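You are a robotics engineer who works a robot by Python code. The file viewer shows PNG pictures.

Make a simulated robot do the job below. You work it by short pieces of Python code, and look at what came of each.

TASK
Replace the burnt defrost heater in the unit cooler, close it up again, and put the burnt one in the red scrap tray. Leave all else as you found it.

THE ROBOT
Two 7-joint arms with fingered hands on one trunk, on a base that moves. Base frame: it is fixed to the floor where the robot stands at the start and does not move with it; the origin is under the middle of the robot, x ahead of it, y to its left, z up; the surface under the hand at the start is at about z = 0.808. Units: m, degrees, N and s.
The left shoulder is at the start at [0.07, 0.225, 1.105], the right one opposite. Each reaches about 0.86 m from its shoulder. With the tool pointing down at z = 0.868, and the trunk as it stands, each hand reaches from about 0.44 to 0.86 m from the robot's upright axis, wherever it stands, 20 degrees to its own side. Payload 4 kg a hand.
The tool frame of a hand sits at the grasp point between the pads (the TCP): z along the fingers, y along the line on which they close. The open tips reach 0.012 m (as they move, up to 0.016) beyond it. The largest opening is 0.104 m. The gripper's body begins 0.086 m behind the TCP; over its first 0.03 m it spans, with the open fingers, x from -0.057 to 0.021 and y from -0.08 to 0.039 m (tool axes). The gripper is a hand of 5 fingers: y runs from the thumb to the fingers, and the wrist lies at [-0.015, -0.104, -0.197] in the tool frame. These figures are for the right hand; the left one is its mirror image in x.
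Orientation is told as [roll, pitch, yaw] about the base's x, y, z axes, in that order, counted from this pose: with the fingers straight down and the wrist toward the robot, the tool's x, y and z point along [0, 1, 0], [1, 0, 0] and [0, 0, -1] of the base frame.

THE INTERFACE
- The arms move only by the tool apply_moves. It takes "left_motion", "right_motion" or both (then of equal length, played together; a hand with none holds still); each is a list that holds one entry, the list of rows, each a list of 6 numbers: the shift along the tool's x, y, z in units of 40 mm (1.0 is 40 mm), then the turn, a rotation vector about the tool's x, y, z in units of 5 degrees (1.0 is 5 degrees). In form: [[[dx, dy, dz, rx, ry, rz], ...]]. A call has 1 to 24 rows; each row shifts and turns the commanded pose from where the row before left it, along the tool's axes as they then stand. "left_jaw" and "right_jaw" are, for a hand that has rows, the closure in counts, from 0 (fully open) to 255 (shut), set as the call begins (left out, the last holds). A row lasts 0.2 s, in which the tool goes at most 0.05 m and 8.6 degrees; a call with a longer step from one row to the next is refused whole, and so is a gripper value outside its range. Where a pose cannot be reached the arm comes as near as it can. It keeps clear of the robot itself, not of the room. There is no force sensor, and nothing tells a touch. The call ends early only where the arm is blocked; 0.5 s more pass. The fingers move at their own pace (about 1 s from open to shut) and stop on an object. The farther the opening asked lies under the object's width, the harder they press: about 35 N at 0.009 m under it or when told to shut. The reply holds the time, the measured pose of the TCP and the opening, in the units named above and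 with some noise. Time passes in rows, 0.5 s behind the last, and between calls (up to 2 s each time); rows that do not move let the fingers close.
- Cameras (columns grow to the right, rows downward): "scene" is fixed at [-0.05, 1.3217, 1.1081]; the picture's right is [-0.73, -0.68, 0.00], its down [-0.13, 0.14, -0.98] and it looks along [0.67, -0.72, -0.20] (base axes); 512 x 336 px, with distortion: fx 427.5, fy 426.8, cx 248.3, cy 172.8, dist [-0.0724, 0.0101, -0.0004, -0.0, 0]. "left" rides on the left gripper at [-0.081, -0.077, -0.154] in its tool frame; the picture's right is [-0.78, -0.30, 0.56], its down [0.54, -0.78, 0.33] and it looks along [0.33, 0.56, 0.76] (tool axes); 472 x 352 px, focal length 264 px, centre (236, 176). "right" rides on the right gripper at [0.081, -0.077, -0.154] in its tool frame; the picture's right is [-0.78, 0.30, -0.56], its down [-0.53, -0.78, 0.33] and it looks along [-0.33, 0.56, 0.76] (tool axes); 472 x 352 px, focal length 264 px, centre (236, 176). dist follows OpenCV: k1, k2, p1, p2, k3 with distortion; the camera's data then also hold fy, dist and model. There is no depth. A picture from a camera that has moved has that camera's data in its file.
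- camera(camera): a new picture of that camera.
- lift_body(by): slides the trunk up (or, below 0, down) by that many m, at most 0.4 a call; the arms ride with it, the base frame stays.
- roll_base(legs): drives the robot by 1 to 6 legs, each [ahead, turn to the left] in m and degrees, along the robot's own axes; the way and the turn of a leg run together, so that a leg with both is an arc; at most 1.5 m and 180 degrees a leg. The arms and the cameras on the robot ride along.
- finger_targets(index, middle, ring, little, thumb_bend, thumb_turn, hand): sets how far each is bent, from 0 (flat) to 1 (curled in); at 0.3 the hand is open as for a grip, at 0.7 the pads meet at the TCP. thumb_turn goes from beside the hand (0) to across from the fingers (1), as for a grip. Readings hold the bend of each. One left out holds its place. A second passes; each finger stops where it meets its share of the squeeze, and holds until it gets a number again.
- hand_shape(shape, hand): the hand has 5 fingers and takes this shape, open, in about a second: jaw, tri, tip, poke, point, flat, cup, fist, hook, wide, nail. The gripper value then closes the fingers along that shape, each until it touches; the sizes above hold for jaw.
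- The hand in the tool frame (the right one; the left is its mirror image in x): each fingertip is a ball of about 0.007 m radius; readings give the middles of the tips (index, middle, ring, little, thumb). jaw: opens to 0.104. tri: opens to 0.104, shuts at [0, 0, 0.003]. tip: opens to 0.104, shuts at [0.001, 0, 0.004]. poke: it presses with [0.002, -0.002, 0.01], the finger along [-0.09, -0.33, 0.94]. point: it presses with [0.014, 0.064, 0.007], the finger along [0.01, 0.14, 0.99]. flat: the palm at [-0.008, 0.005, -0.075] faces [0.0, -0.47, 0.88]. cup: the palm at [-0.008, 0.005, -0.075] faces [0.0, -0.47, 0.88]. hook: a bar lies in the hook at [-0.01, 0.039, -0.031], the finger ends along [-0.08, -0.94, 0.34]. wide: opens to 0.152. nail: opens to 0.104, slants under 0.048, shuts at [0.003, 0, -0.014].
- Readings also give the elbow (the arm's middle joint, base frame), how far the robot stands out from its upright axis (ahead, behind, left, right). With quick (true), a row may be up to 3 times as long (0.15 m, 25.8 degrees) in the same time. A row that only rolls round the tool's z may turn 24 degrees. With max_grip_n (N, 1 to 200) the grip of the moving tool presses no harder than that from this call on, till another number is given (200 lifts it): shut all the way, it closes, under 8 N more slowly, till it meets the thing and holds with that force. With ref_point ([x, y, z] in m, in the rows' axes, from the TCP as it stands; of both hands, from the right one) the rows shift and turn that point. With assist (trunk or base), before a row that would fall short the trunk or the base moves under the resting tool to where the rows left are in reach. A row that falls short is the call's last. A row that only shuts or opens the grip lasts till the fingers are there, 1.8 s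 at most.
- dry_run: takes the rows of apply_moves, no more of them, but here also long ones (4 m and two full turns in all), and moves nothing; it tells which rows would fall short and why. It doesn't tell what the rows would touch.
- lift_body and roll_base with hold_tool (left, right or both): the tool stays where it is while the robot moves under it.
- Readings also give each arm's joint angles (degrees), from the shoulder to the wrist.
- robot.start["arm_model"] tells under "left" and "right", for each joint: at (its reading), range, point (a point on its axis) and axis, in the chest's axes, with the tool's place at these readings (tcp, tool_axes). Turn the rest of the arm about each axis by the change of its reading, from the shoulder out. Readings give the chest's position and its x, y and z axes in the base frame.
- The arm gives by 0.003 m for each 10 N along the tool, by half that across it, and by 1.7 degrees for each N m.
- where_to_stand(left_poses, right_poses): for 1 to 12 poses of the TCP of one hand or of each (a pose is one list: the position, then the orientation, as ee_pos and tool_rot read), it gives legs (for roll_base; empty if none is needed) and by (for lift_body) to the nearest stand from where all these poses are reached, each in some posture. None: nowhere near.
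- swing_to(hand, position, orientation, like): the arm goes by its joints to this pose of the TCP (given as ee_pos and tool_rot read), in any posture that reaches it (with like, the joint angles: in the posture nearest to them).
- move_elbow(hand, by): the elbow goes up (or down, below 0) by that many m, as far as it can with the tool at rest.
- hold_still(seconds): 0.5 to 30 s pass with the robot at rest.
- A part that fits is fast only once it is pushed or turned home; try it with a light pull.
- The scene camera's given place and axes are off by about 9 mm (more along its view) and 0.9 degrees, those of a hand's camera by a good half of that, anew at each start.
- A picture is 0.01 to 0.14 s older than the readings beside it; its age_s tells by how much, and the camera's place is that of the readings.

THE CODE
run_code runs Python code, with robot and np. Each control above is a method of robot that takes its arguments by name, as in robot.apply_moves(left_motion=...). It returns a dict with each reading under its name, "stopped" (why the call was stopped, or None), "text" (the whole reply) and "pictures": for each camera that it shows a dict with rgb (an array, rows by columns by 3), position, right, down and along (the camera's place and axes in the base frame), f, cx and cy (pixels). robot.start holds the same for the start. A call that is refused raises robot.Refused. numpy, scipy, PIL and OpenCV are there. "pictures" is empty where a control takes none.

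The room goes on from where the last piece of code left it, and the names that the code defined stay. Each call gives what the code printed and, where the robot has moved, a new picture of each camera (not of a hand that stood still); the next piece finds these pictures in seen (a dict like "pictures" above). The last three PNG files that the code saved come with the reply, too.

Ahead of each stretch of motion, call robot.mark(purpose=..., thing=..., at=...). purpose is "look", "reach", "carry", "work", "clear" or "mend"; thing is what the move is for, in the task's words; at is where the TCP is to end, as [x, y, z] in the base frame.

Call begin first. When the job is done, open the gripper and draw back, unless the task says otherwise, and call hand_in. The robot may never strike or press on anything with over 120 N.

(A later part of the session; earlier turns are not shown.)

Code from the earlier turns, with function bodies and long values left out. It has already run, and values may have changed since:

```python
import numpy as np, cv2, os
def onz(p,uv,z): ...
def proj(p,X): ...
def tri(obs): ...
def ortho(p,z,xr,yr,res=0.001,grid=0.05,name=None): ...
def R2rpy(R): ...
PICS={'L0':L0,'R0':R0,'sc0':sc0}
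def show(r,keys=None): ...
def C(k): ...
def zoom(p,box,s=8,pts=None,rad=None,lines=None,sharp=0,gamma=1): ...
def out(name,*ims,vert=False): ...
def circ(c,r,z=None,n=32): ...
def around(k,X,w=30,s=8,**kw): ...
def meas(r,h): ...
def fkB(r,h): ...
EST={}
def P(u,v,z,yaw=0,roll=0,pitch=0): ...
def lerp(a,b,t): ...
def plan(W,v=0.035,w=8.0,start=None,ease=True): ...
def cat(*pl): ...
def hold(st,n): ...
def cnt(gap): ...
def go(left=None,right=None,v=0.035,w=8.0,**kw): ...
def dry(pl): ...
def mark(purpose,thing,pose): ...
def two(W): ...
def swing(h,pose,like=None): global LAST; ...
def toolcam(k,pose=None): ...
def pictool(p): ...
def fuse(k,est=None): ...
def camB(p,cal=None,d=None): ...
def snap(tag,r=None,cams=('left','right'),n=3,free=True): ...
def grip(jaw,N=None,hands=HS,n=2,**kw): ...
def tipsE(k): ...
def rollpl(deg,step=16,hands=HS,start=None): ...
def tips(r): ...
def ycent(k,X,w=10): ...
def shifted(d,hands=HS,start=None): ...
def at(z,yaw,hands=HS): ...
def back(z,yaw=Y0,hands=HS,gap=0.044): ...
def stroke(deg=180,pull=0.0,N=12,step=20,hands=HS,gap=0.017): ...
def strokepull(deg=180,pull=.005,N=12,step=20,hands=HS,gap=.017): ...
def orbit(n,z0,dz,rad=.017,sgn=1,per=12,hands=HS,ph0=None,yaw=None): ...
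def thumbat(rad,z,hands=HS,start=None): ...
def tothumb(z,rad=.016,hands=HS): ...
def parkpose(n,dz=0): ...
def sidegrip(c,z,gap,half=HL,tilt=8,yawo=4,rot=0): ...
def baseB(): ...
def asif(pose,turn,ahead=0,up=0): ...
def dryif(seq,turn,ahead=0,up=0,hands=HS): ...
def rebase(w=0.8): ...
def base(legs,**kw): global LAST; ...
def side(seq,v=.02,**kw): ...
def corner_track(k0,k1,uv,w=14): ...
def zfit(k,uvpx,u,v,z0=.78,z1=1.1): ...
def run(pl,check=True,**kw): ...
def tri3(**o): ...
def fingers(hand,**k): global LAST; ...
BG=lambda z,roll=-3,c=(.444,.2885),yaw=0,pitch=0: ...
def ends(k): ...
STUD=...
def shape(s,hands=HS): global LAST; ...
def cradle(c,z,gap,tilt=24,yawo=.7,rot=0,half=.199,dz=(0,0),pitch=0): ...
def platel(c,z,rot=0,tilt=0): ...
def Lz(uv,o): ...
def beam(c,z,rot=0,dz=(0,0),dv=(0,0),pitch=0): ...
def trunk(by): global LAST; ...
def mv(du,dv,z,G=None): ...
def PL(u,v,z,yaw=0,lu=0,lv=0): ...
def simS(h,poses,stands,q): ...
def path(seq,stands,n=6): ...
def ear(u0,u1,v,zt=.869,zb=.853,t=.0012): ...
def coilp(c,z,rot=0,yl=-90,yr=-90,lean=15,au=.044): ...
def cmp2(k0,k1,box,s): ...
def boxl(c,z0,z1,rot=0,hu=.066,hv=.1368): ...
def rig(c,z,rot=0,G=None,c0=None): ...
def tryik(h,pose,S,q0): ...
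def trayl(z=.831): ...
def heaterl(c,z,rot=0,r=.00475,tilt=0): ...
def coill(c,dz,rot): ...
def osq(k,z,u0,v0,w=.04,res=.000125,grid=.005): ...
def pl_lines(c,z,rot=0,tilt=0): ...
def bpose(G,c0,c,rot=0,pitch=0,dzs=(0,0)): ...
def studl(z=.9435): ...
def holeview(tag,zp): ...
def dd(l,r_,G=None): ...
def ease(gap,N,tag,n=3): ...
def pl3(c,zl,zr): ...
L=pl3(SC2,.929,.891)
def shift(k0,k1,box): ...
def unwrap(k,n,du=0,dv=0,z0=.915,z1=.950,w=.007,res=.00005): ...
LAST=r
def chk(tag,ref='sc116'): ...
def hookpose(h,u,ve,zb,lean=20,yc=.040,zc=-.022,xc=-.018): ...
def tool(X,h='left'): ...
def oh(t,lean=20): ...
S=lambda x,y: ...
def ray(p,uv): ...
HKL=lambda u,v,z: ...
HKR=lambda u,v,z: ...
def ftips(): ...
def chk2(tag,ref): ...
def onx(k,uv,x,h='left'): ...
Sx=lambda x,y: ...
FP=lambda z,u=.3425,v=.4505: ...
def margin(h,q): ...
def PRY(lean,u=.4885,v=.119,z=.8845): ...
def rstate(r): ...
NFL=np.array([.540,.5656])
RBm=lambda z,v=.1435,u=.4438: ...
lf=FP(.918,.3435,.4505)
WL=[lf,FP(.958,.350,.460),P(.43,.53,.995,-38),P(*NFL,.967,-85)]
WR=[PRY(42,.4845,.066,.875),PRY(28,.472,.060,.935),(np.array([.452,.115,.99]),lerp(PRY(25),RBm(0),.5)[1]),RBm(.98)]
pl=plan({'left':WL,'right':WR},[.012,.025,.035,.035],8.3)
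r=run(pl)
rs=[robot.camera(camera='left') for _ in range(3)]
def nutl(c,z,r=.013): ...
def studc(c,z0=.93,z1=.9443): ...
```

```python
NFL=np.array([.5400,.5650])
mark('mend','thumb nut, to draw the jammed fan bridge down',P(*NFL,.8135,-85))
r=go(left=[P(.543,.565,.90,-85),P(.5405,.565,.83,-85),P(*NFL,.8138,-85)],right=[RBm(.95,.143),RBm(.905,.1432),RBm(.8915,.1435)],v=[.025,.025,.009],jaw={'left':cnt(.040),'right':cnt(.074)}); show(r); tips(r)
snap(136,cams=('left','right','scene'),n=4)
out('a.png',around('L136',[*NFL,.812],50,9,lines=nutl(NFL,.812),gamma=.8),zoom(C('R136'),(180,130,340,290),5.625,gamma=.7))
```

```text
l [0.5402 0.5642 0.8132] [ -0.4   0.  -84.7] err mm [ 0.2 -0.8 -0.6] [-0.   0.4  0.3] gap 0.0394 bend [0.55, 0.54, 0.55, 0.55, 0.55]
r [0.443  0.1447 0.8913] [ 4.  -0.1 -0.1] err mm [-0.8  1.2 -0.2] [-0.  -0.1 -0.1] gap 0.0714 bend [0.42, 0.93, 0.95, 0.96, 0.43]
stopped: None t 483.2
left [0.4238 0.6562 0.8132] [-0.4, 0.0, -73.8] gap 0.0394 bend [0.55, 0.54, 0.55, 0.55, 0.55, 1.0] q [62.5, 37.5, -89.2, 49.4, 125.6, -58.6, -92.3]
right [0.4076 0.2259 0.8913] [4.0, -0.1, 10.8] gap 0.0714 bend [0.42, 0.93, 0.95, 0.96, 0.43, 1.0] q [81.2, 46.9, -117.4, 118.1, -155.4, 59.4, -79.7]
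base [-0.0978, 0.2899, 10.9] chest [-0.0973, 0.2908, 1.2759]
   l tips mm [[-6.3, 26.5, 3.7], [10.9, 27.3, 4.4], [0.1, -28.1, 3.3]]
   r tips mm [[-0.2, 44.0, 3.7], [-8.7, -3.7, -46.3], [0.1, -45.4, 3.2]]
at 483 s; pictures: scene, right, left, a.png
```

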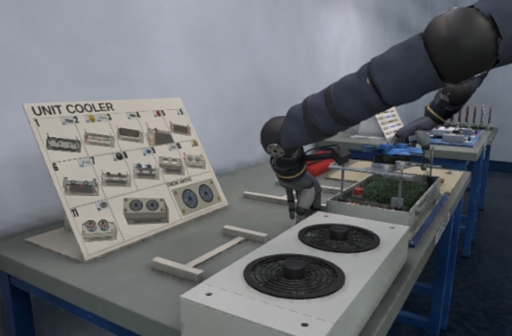

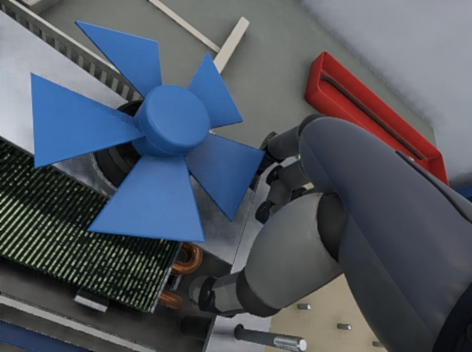

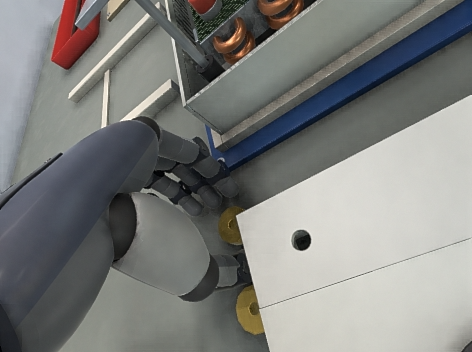

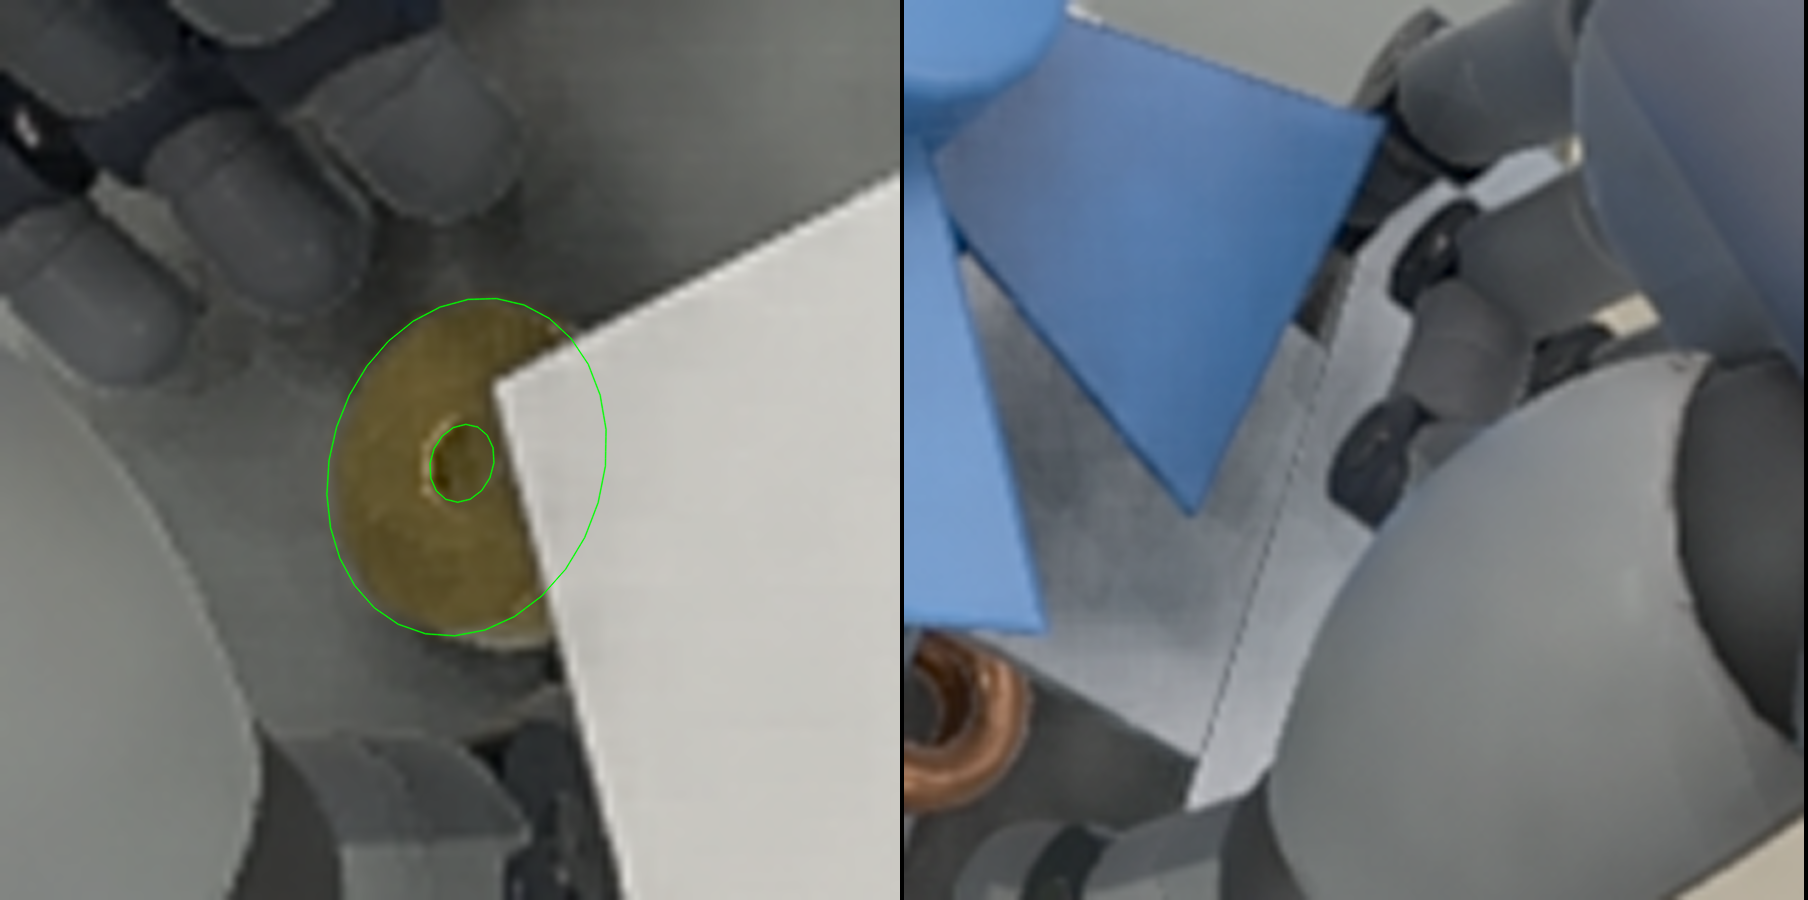

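```python
mark('mend','thumb nut, to draw the jammed fan bridge down',P(*STUD['FL'],.975,0))
r=grip(cnt(.017),N=12,hands=('left',),n=2); tips(r)
r=go(left=[P(*NFL,.83,-85),P(.544,.565,.90,-85),P(.538,.55,.985,-70),P(*STUD['FL'],.978,-10)],v=[.012,.03,.03,.025],free=False); tips(r)
mark('mend','fan bridge: hold its low end',RBm(.8915,.1335))
pl=hold({'right':EST['right']},3); pl=cat(pl,plan({'right':[RBm(.8918,.1335)]},.004))
r=run(pl,jaw=cnt(.031),max_grip_n=35,free=False); tips(r); show(r)
snap(137,cams=('left','right','scene'),n=5,free=False)
print(PICS['L137']['est'][0]-EST['left'][0])
nc=PICS['L137']['est'][0]+[0,0,-.0015]
out('a.png',zoom(C('L137'),(190,170,300,300),12,lines=nutl(nc,nc[2])+studc(STUD['FL']),gamma=.8))
out('b.png',zoom(C('sc137'),(300,125,460,215),10,gamma=.7,lines=L[:2],pts=[[*STUD[n],.9437] for n in STUD]))
```

```text
l [0.5403 0.5644 0.8135] [ -0.4   0.1 -84.7] err mm [ 0.2 -0.4 -0.2] [0.1 0.3 0.2] gap 0.0203 bend [0.61, 0.63, 0.66, 0.66, 0.63]
   l tips mm [[-5.5, 18.1, 3.4], [11.7, 16.5, 3.4], [0.6, -15.7, 1.3]]
   r tips mm [[-0.2, 44.0, 3.7], [-8.7, -3.7, -46.3], [0.1, -45.4, 3.2]]
l [0.5045 0.4721 0.978 ] [ 0.   0.2 -9.9] err mm [ 0.4  1.3 -0. ] [0.  0.2 0.1] gap 0.0193 bend [0.62, 0.63, 0.67, 0.67, 0.63]
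   l tips mm [[-5.5, 18.1, 3.4], [11.7, 16.5, 3.4], [-0.3, -16.6, 2.7]]
   r tips mm [[-0.2, 44.0, 3.7], [-8.7, -3.7, -46.3], [0.1, -45.4, 3.2]]
r [0.4431 0.1397 0.8844] [4.2 0.5 0.4] err mm [-0.7  6.2 -7.4] [0.2 0.5 0.4] gap 0.0392 bend [0.58, 1.0, 1.0, 1.0, 0.55]
   l tips mm [[-5.5, 18.1, 3.4], [11.7, 16.5, 3.4], [-0.3, -16.6, 2.7]]
   r tips mm [[3.2, 23.8, 2.1], [-9.2, -2.2, -59.5], [3.8, -26.0, 2.3]]
stopped: None t 491.0
left [0.4081 0.5583 0.9764] [0.0, 0.5, 1.0] gap 0.0188 bend [0.61, 0.64, 0.67, 0.67, 0.63, 1.0] q [87.4, 48.9, -105.2, 112.3, 46.1, -57.1, 69.9]
right [0.4087 0.221  0.8844] [4.2, 0.5, 11.3] gap 0.0392 bend [0.58, 1.0, 1.0, 1.0, 0.55, 0.99] q [81.0, 47.9, -117.8, 117.7, -155.4, 57.6, -80.5]
base [-0.0978, 0.2899, 11.0] chest [-0.0945, 0.2912, 1.2742]
[ 0.0021  0.     -0.002 ]
at 491 s; pictures: scene, right, left, a.png, b.png
```

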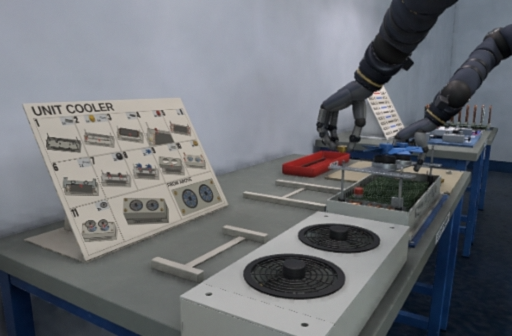

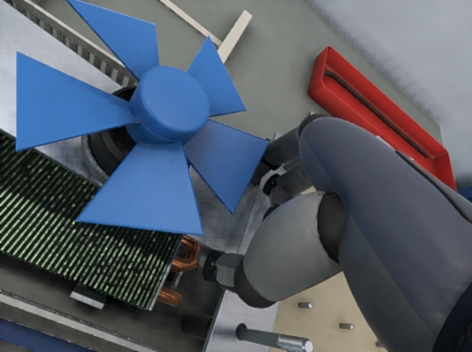

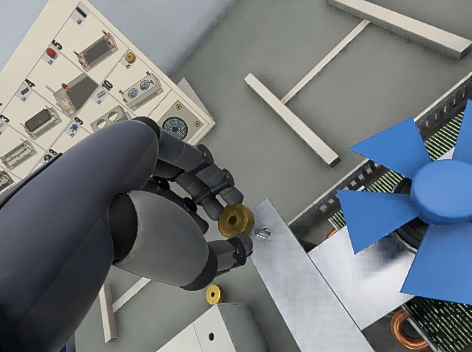

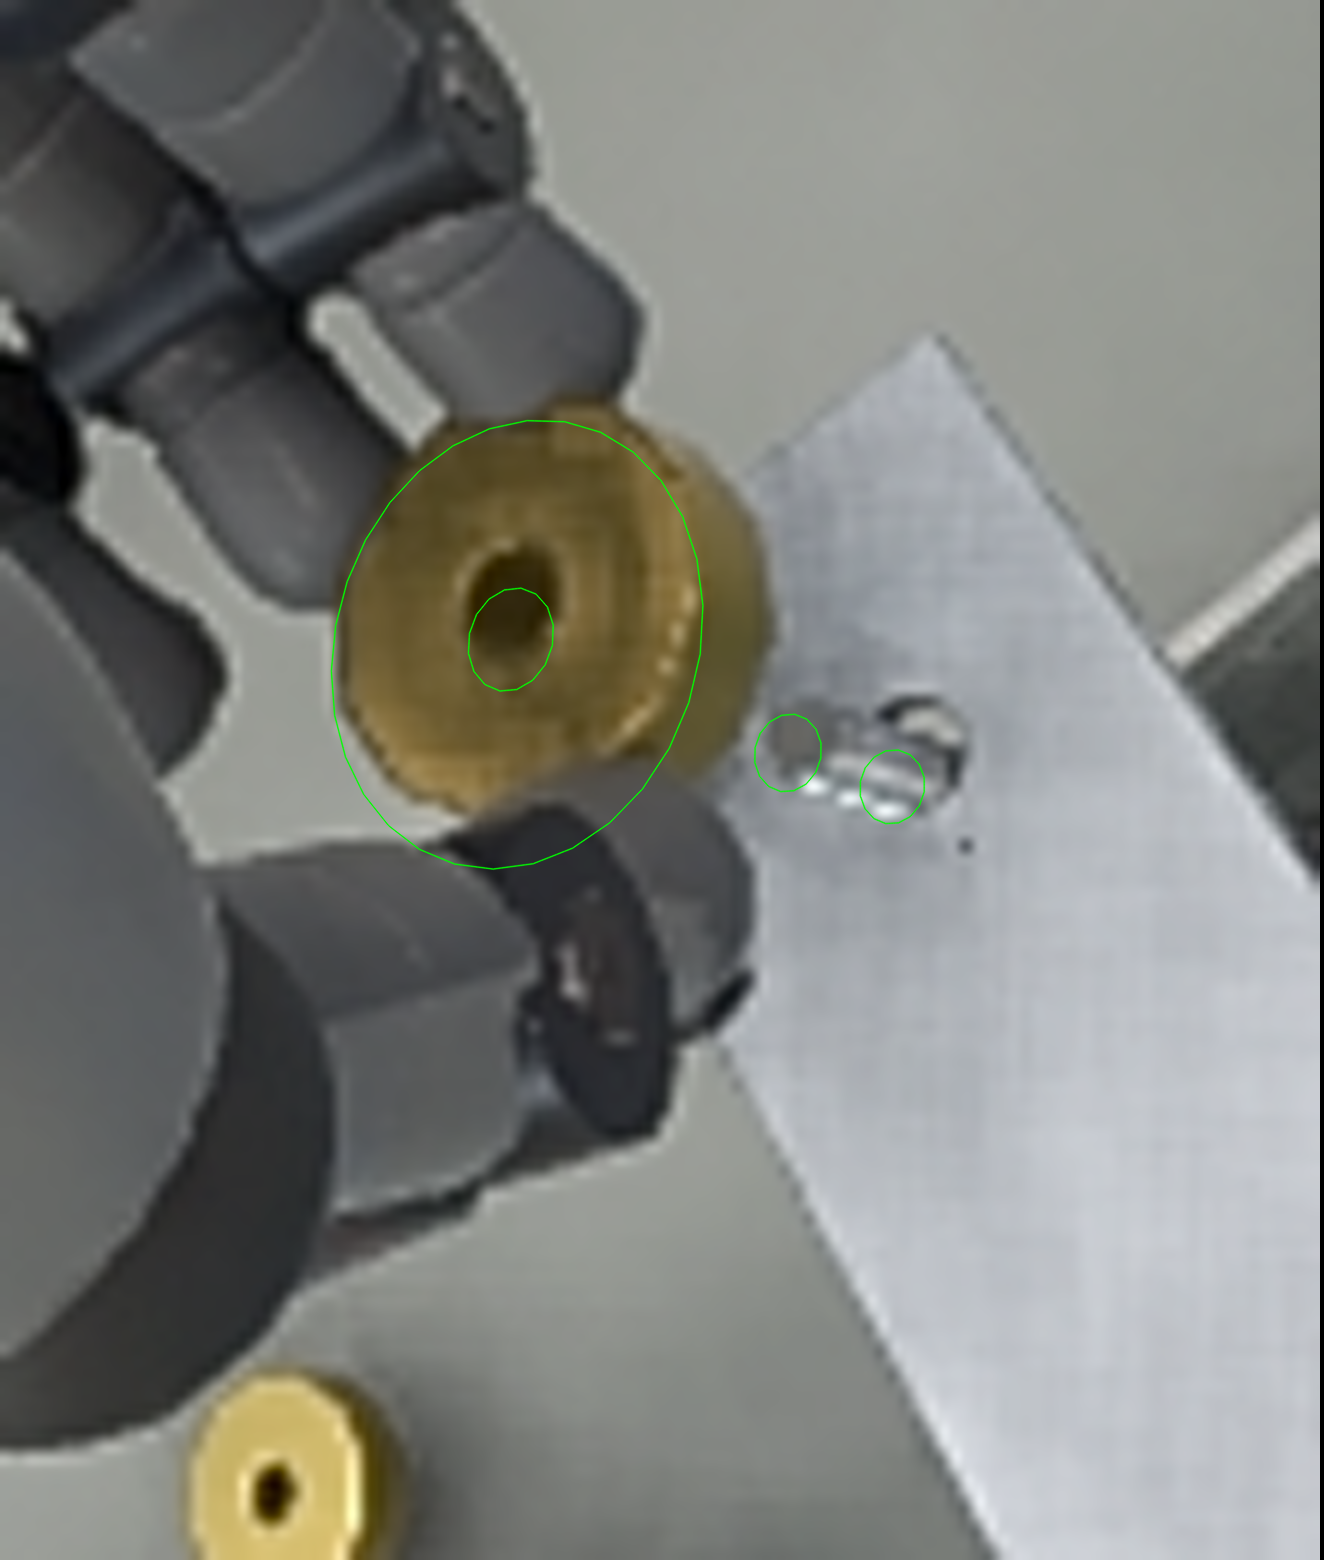

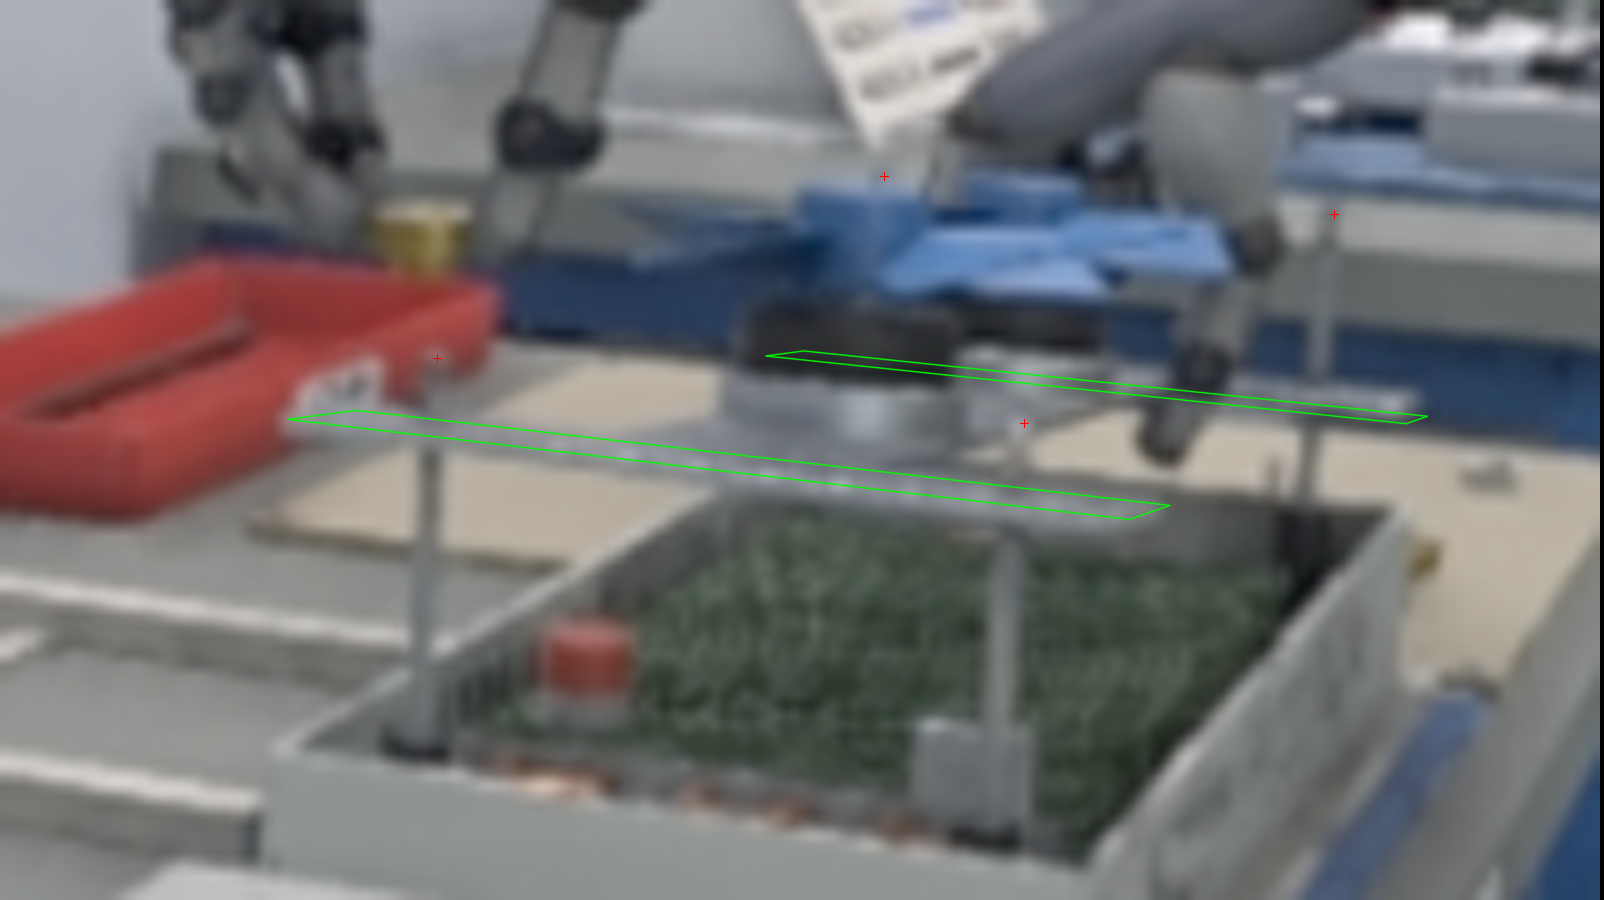

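```python
for nm,b in (('FLbar',(331,164,347,174)),('NRbar',(429,162,445,170)),('panL',(324,196,345,212)),('panR',(434,174,446,192)),('spacerNR',(426,173,436,186)),('NRstudtop',(429,143,437,152))):
    print(nm,shift('sc135','sc137',b))
out('a.png',*[zoom(C(k),(415,138,450,195),24,gamma=.7) for k in ('sc135','sc137')])
out('b.png',*[zoom(C(k),(225,312,325,352),16,gamma=.7) for k in ('R136','R137')],vert=True)
```

```text
FLbar (0.947, array([ 0.14, -0.06]))
NRbar (0.882, array([ 0.4 , -0.68]))
panL (0.975, array([ 0.12, -0.18]))
panR (0.974, array([ 0.02, -0.72]))
spacerNR (0.992, array([ 0.29, -1.02]))
NRstudtop (0.96, array([ 0.05, -0.06]))
at 491 s; pictures: a.png, b.png
```

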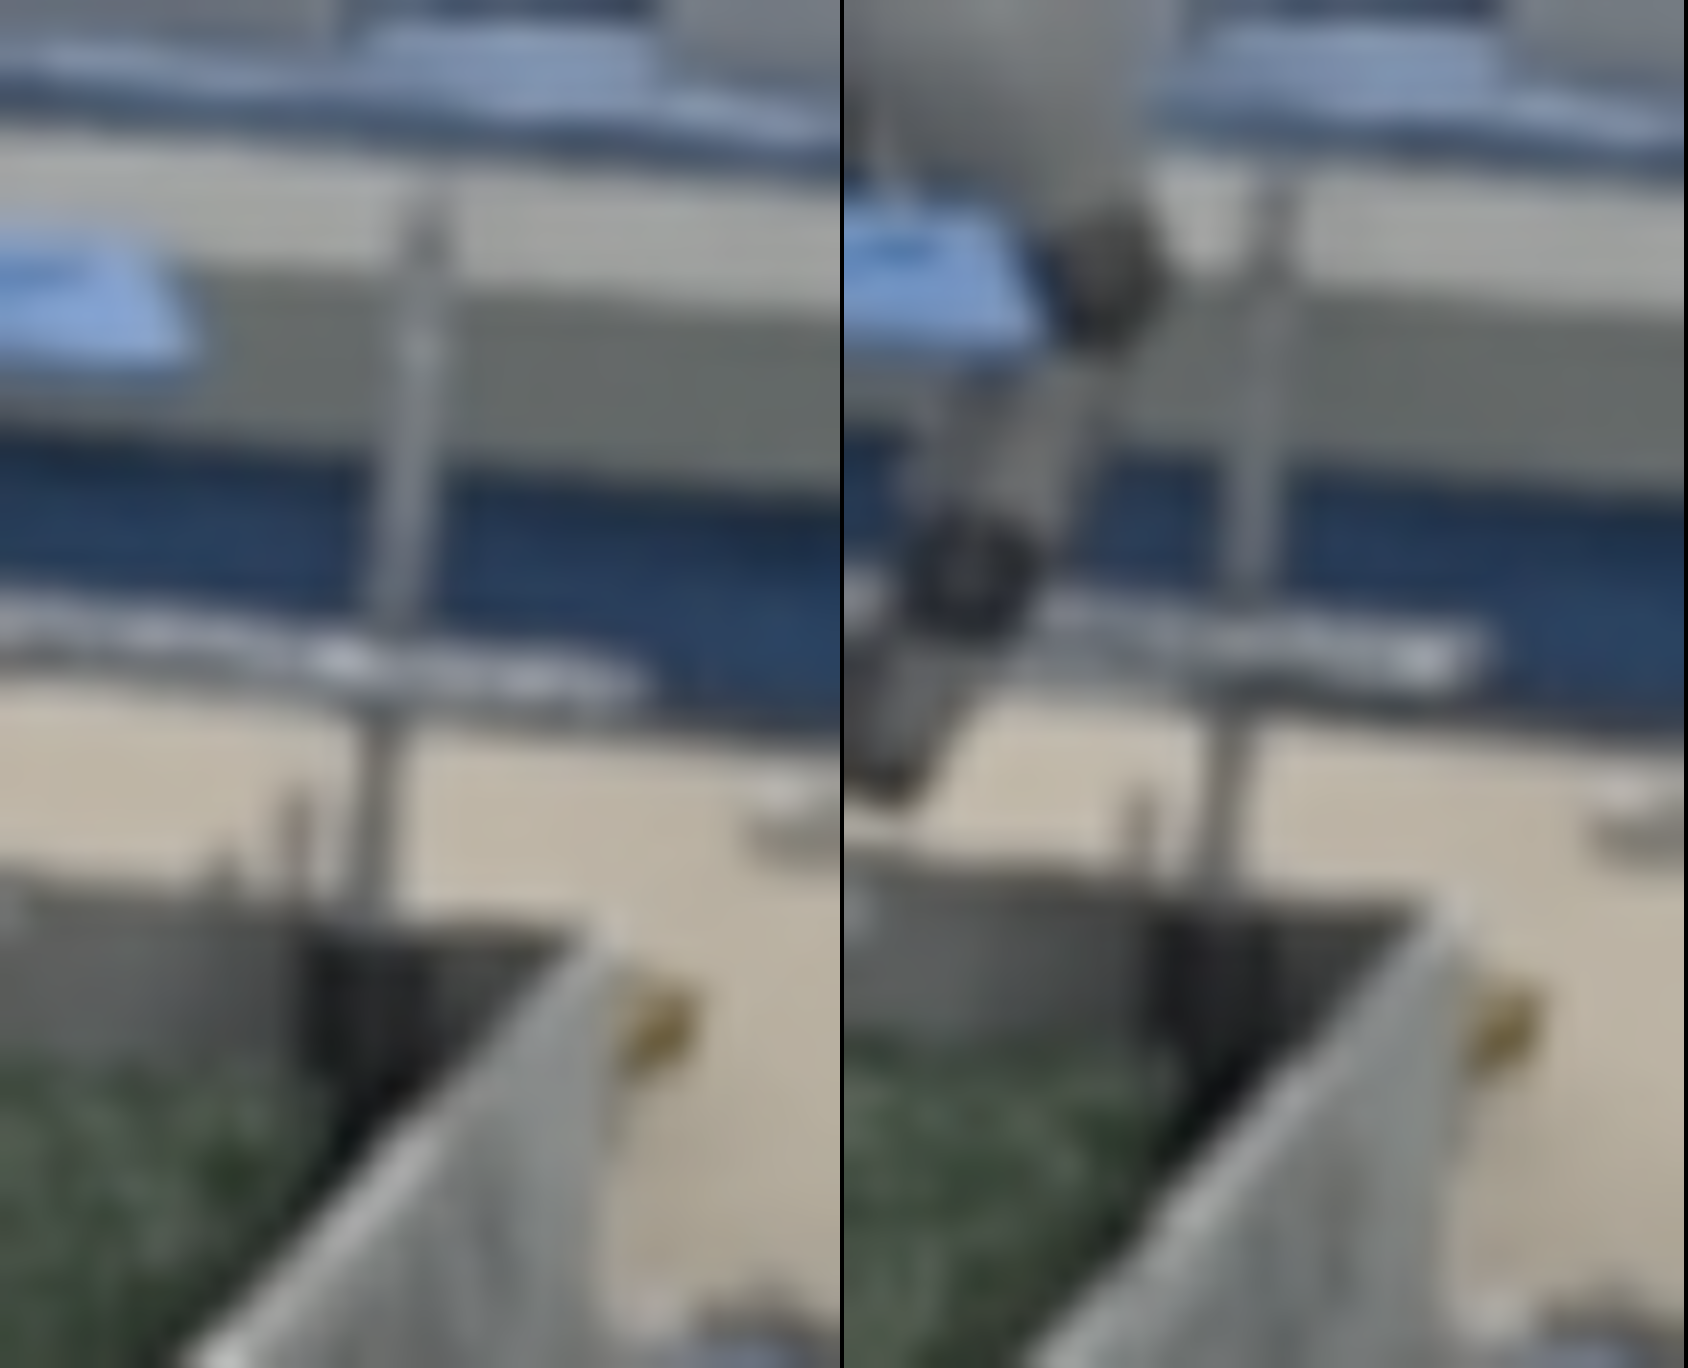

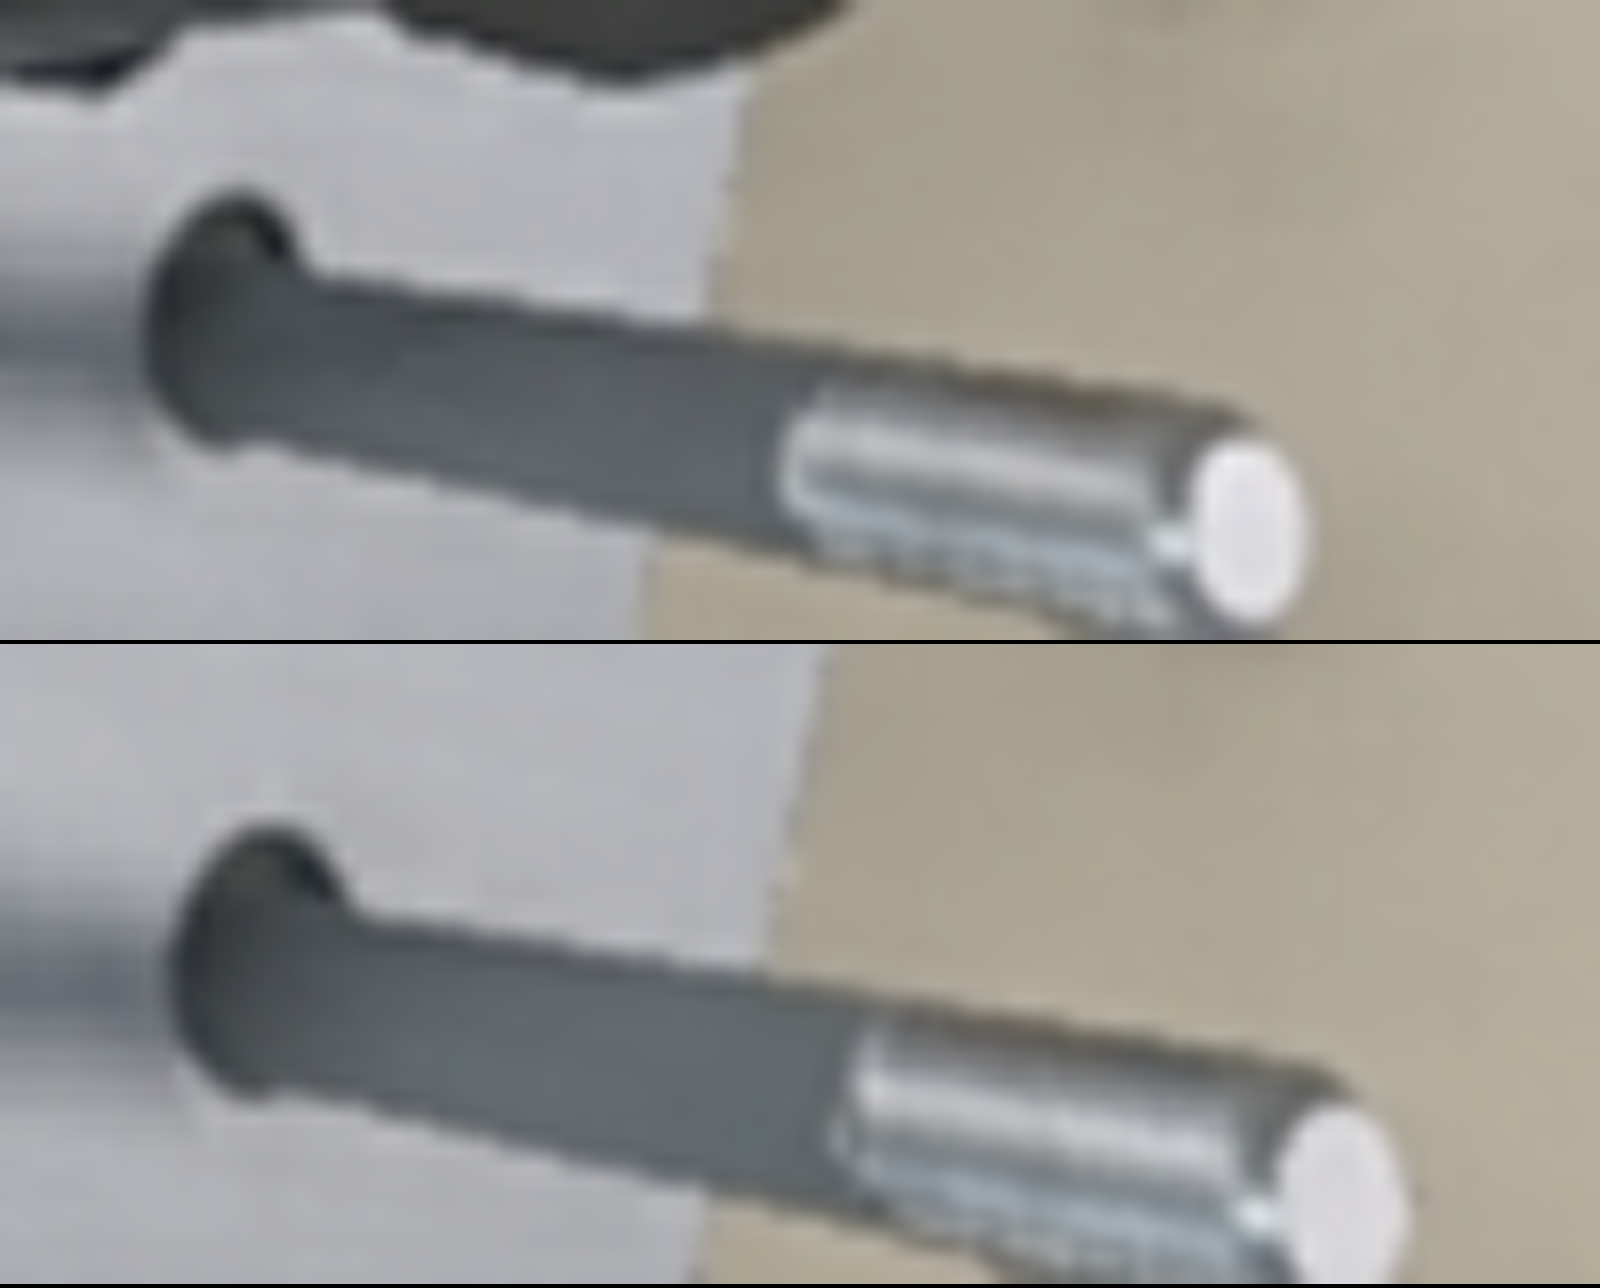

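```python
mark('mend','fan bridge: hold its low end',RBm(.8822,.1335))
r=run(plan({'right':[RBm(.8822,.1335)]},.003),max_grip_n=24,free=False); tips(r); show(r)
snap(138,cams=('left','right','scene'),n=5,free=False)
for nm,b in (('FLbar',(331,164,347,174)),('NRbar',(429,162,445,170)),('panL',(324,196,345,212)),('panR',(434,174,446,192)),('spacerNR',(426,173,436,186))):
    print(nm,shift('sc135','sc138',b))
print(PICS['L138']['est'][0],PICS['L138']['est'][0]-EST['left'][0])
nc=PICS['L138']['est'][0]+[0,0,-.0015]
out('a.png',zoom(C('L138'),(205,190,290,255),18,lines=nutl(nc,nc[2])+studc(STUD['FL']),gamma=.8))
out('b.png',zoom(C('sc138'),(315,135,355,180),26,gamma=.7,lines=nutl(nc,nc[2])[:1]+studc(STUD['FL'])))
```

```text
r [0.4435 0.1397 0.8818] [4.3 0.  0.8] err mm [-0.3  6.2 -0.4] [0.3 0.  0.8] gap 0.0387 bend [0.58, 1.0, 1.0, 1.0, 0.55]
   l tips mm [[-5.5, 18.1, 3.4], [11.0, 16.2, 2.6], [-0.5, -18.1, 3.0]]
   r tips mm [[1.2, 23.8, 2.5], [-9.2, -2.2, -59.5], [3.4, -26.6, 2.1]]
stopped: None t 492.2
left [0.407  0.5592 0.9766] [-0.2, 0.4, 0.9] gap 0.0185 bend [0.62, 0.64, 0.67, 0.67, 0.63, 1.0] q [87.3, 48.9, -105.2, 112.3, 46.0, -57.0, 69.9]
right [0.4091 0.221  0.8818] [4.3, 0.0, 11.7] gap 0.0387 bend [0.58, 1.0, 1.0, 1.0, 0.55, 0.99] q [80.2, 47.9, -117.8, 117.1, -156.7, 56.9, -80.3]
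base [-0.0978, 0.2899, 10.9] chest [-0.0973, 0.2922, 1.2762]
FLbar (0.961, array([ 0.16, -0.12]))
NRbar (0.985, array([ 0.28, -0.25]))
panL (0.977, array([ 0.09, -0.21]))
panR (0.996, array([-0.02, -0.14]))
spacerNR (0.995, array([ 0.1 , -0.11]))
[0.5049 0.4717 0.9766] [ 0.0008  0.0009 -0.0014]
at 492 s; pictures: scene, right, a.png, b.png
```

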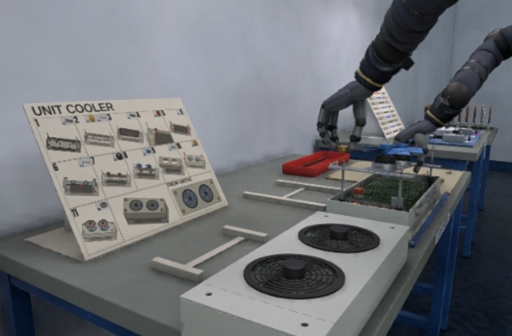

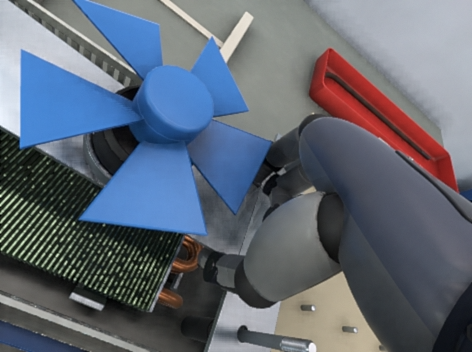

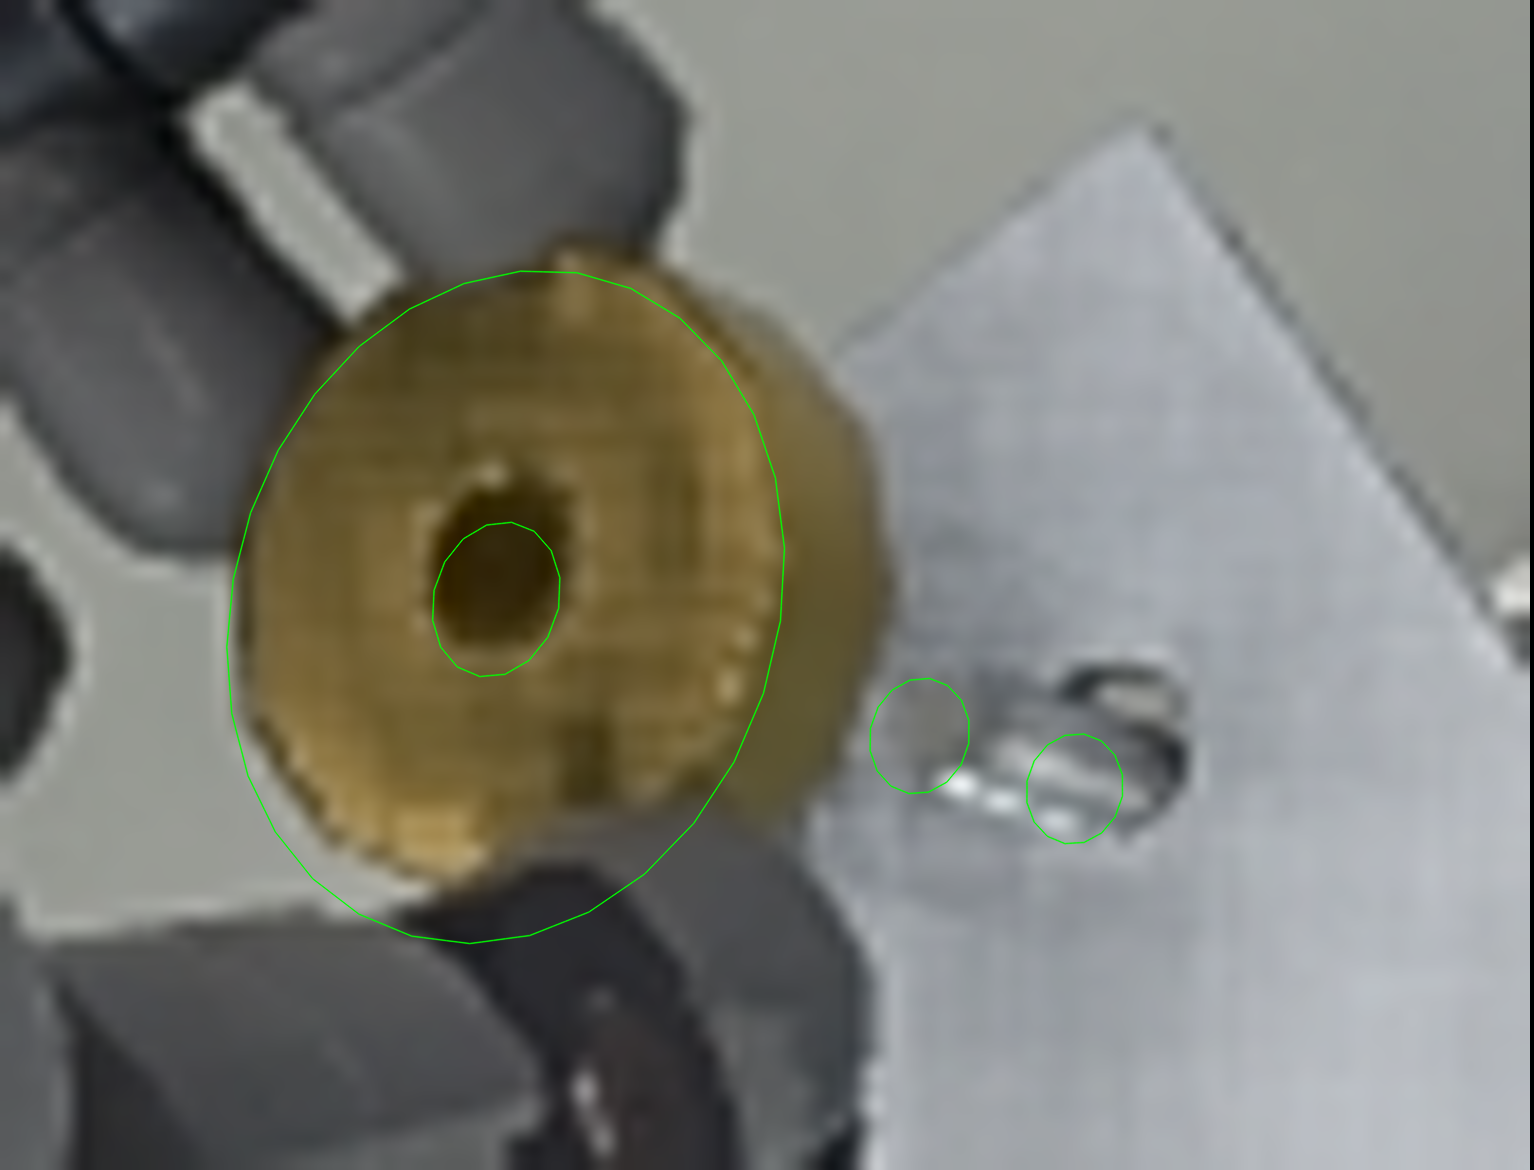

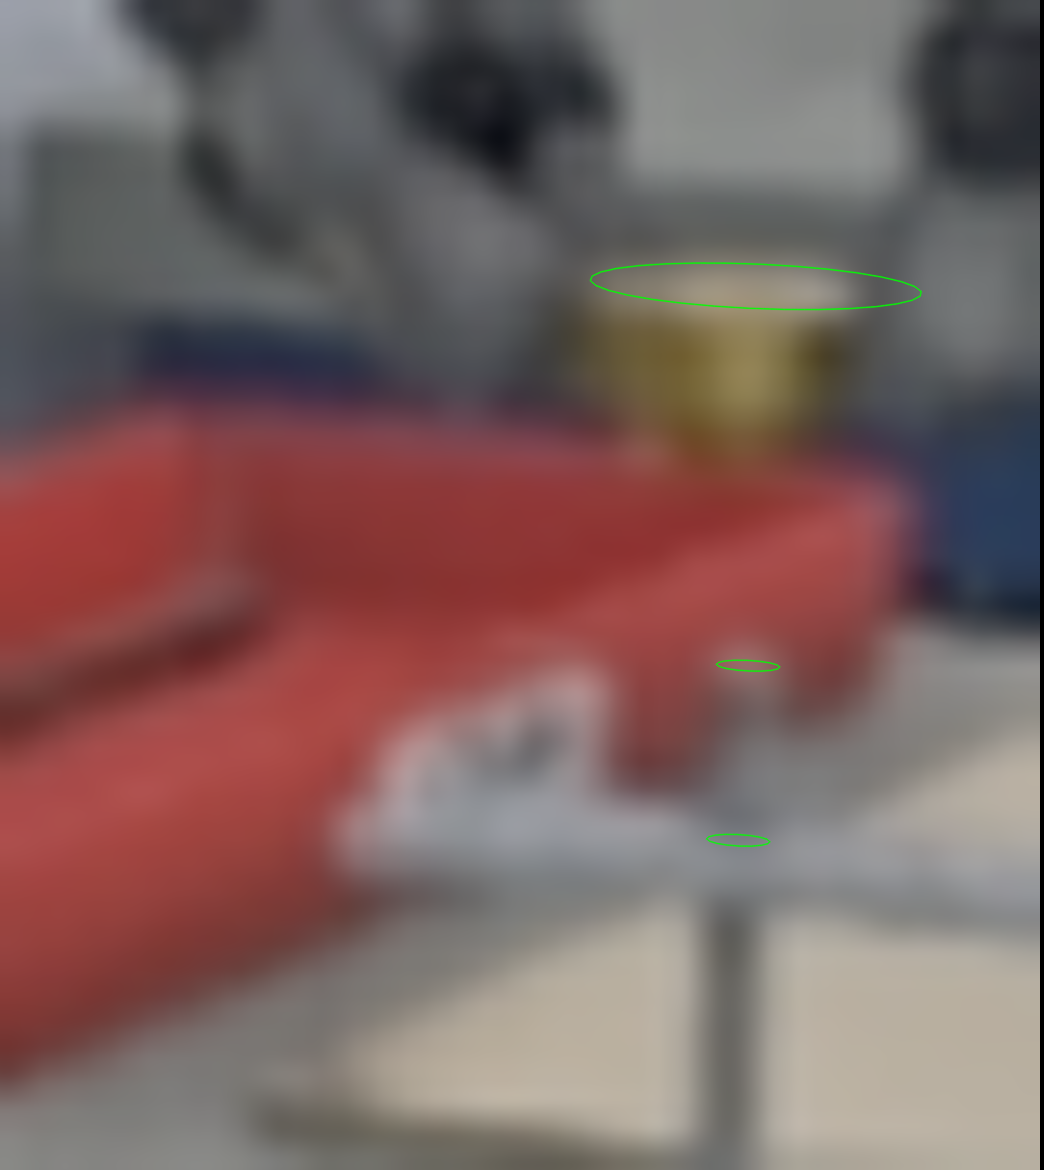

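```python
px=lambda x,y,box,s:(box[0]+(x+.5)/s-.5,box[1]+(y+.5)/s-.5)
b=(205,190);E=PICS['L138']['est']
for z in (.9741,.9751,.9761): print('nut',z,onz(C('L138'),px(500,558,b,18),z))
for z in (.9435,.9443): print('stud',z,onz(C('L138'),px(940,728,b,18),z))
print(tri([(C('L138'),px(500,558,b,18)),(C('sc138'),px(722,290,(315,135),26))]))
uv=proj(C('L135'),[*STUD['FL'],.937])[0]; b2=(int(uv[0]-24),int(uv[1]-24))
print(tri([(C('L138'),px(940,728,b,18)),(C('L135'),px(1098-772,332,b2,16))]))
print(E[0],R2rpy(E[1]))
out('a.png',ortho(C('L138'),.9751,(.488,.526),(.455,.492),res=.00005,grid=.005),ortho(C('L138'),.9443,(.488,.526),(.455,.492),res=.00005,grid=.005))
```

```text
nut 0.9741 [0.5067 0.4712 0.9741]
nut 0.9751 [0.5061 0.4707 0.9751]
nut 0.9761 [0.5055 0.4703 0.9761]
stud 0.9435 [0.5041 0.4701 0.9435]
stud 0.9443 [0.5037 0.4698 0.9443]
(array([0.5073, 0.4714, 0.9742]), [array([-0.6, -0.5]), array([0.2, 0.2])])
(array([0.5043, 0.4699, 0.9439]), [array([-0.3, -0.4]), array([ 0.4, -0.1])])
[0.5049 0.4717 0.9766] [-0.2106  0.3395 -9.9689]
at 492 s; pictures: a.png
```

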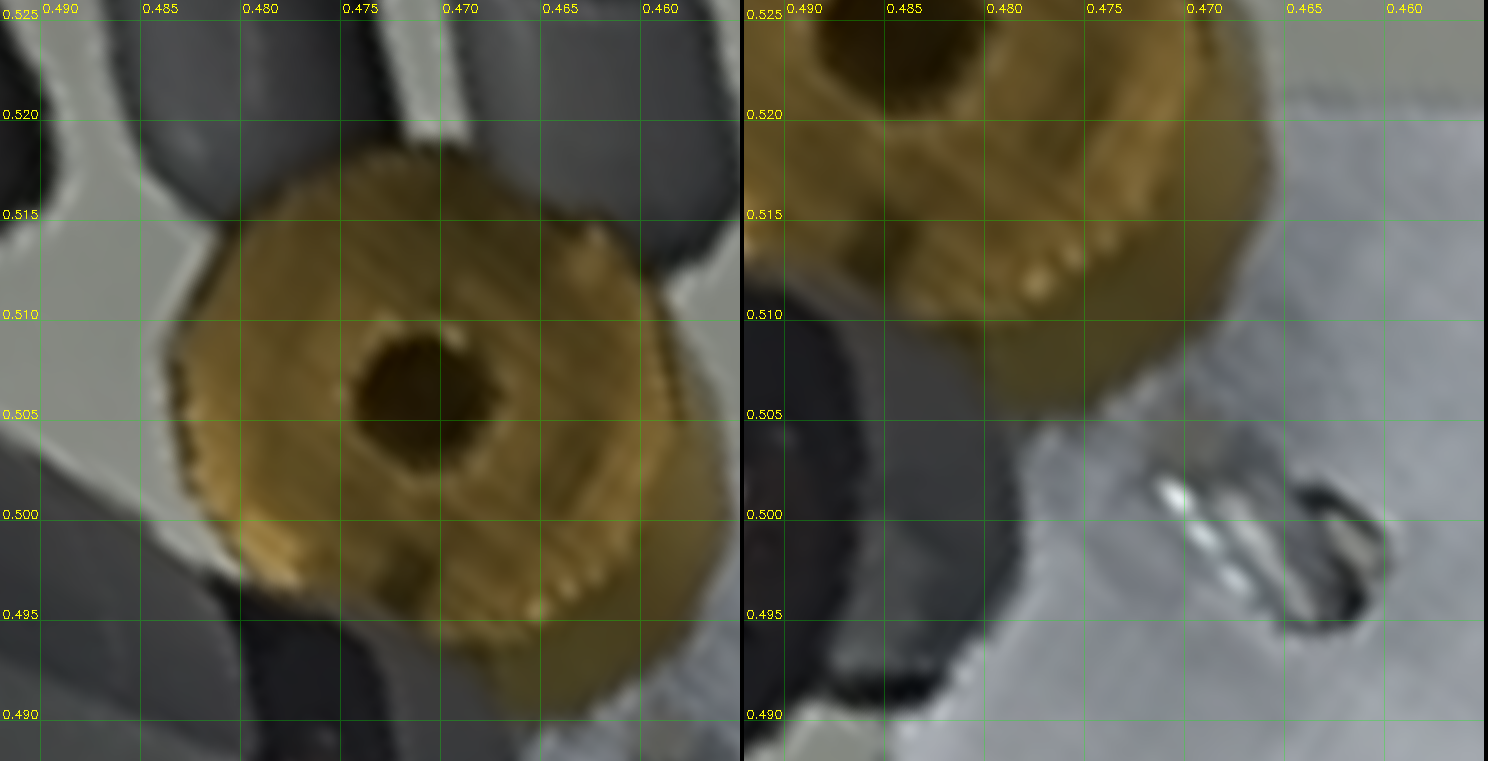

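```python
EST['left']=PICS['L138']['est']
SFL=np.array([.5041,.4699]); TFL=SFL-[.0018,-.0006]
mark('mend','thumb nut onto the far left stud',P(*TFL,.9485,-10))
r=go(left=[P(*TFL,.965,-10),P(*TFL,.9525,-10)],v=[.008,.004],free=False); tips(r)
snap(139,cams=('left','scene'),n=5,free=False)
E=PICS['L139']['est']; print(E[0]); nc=E[0]+[.0018,-.0006,-.0023]
out('a.png',zoom(C('L139'),(205,190,290,255),14,lines=nutl(nc,nc[2],.0125)+studc(SFL),gamma=.8),zoom(C('sc139'),(320,145,350,180),26,gamma=.7,lines=nutl(nc,nc[2])[:1]+studc(SFL)))
```

```text
l [0.5026 0.4713 0.9549] [ 0.2 -0.1 -9.8] err mm [0.3 0.8 2.4] [ 0.2 -0.1  0.2] gap 0.0174 bend [0.61, 0.64, 0.67, 0.68, 0.63]
   l tips mm [[-5.5, 18.1, 3.4], [11.5, 14.9, 4.9], [-0.1, -17.1, 2.6]]
   r tips mm [[2.4, 24.2, 1.8], [-9.2, -2.2, -59.5], [4.3, -26.1, 1.8]]
[0.5023 0.4704 0.9538]
at 495 s; pictures: scene, left, a.png
```

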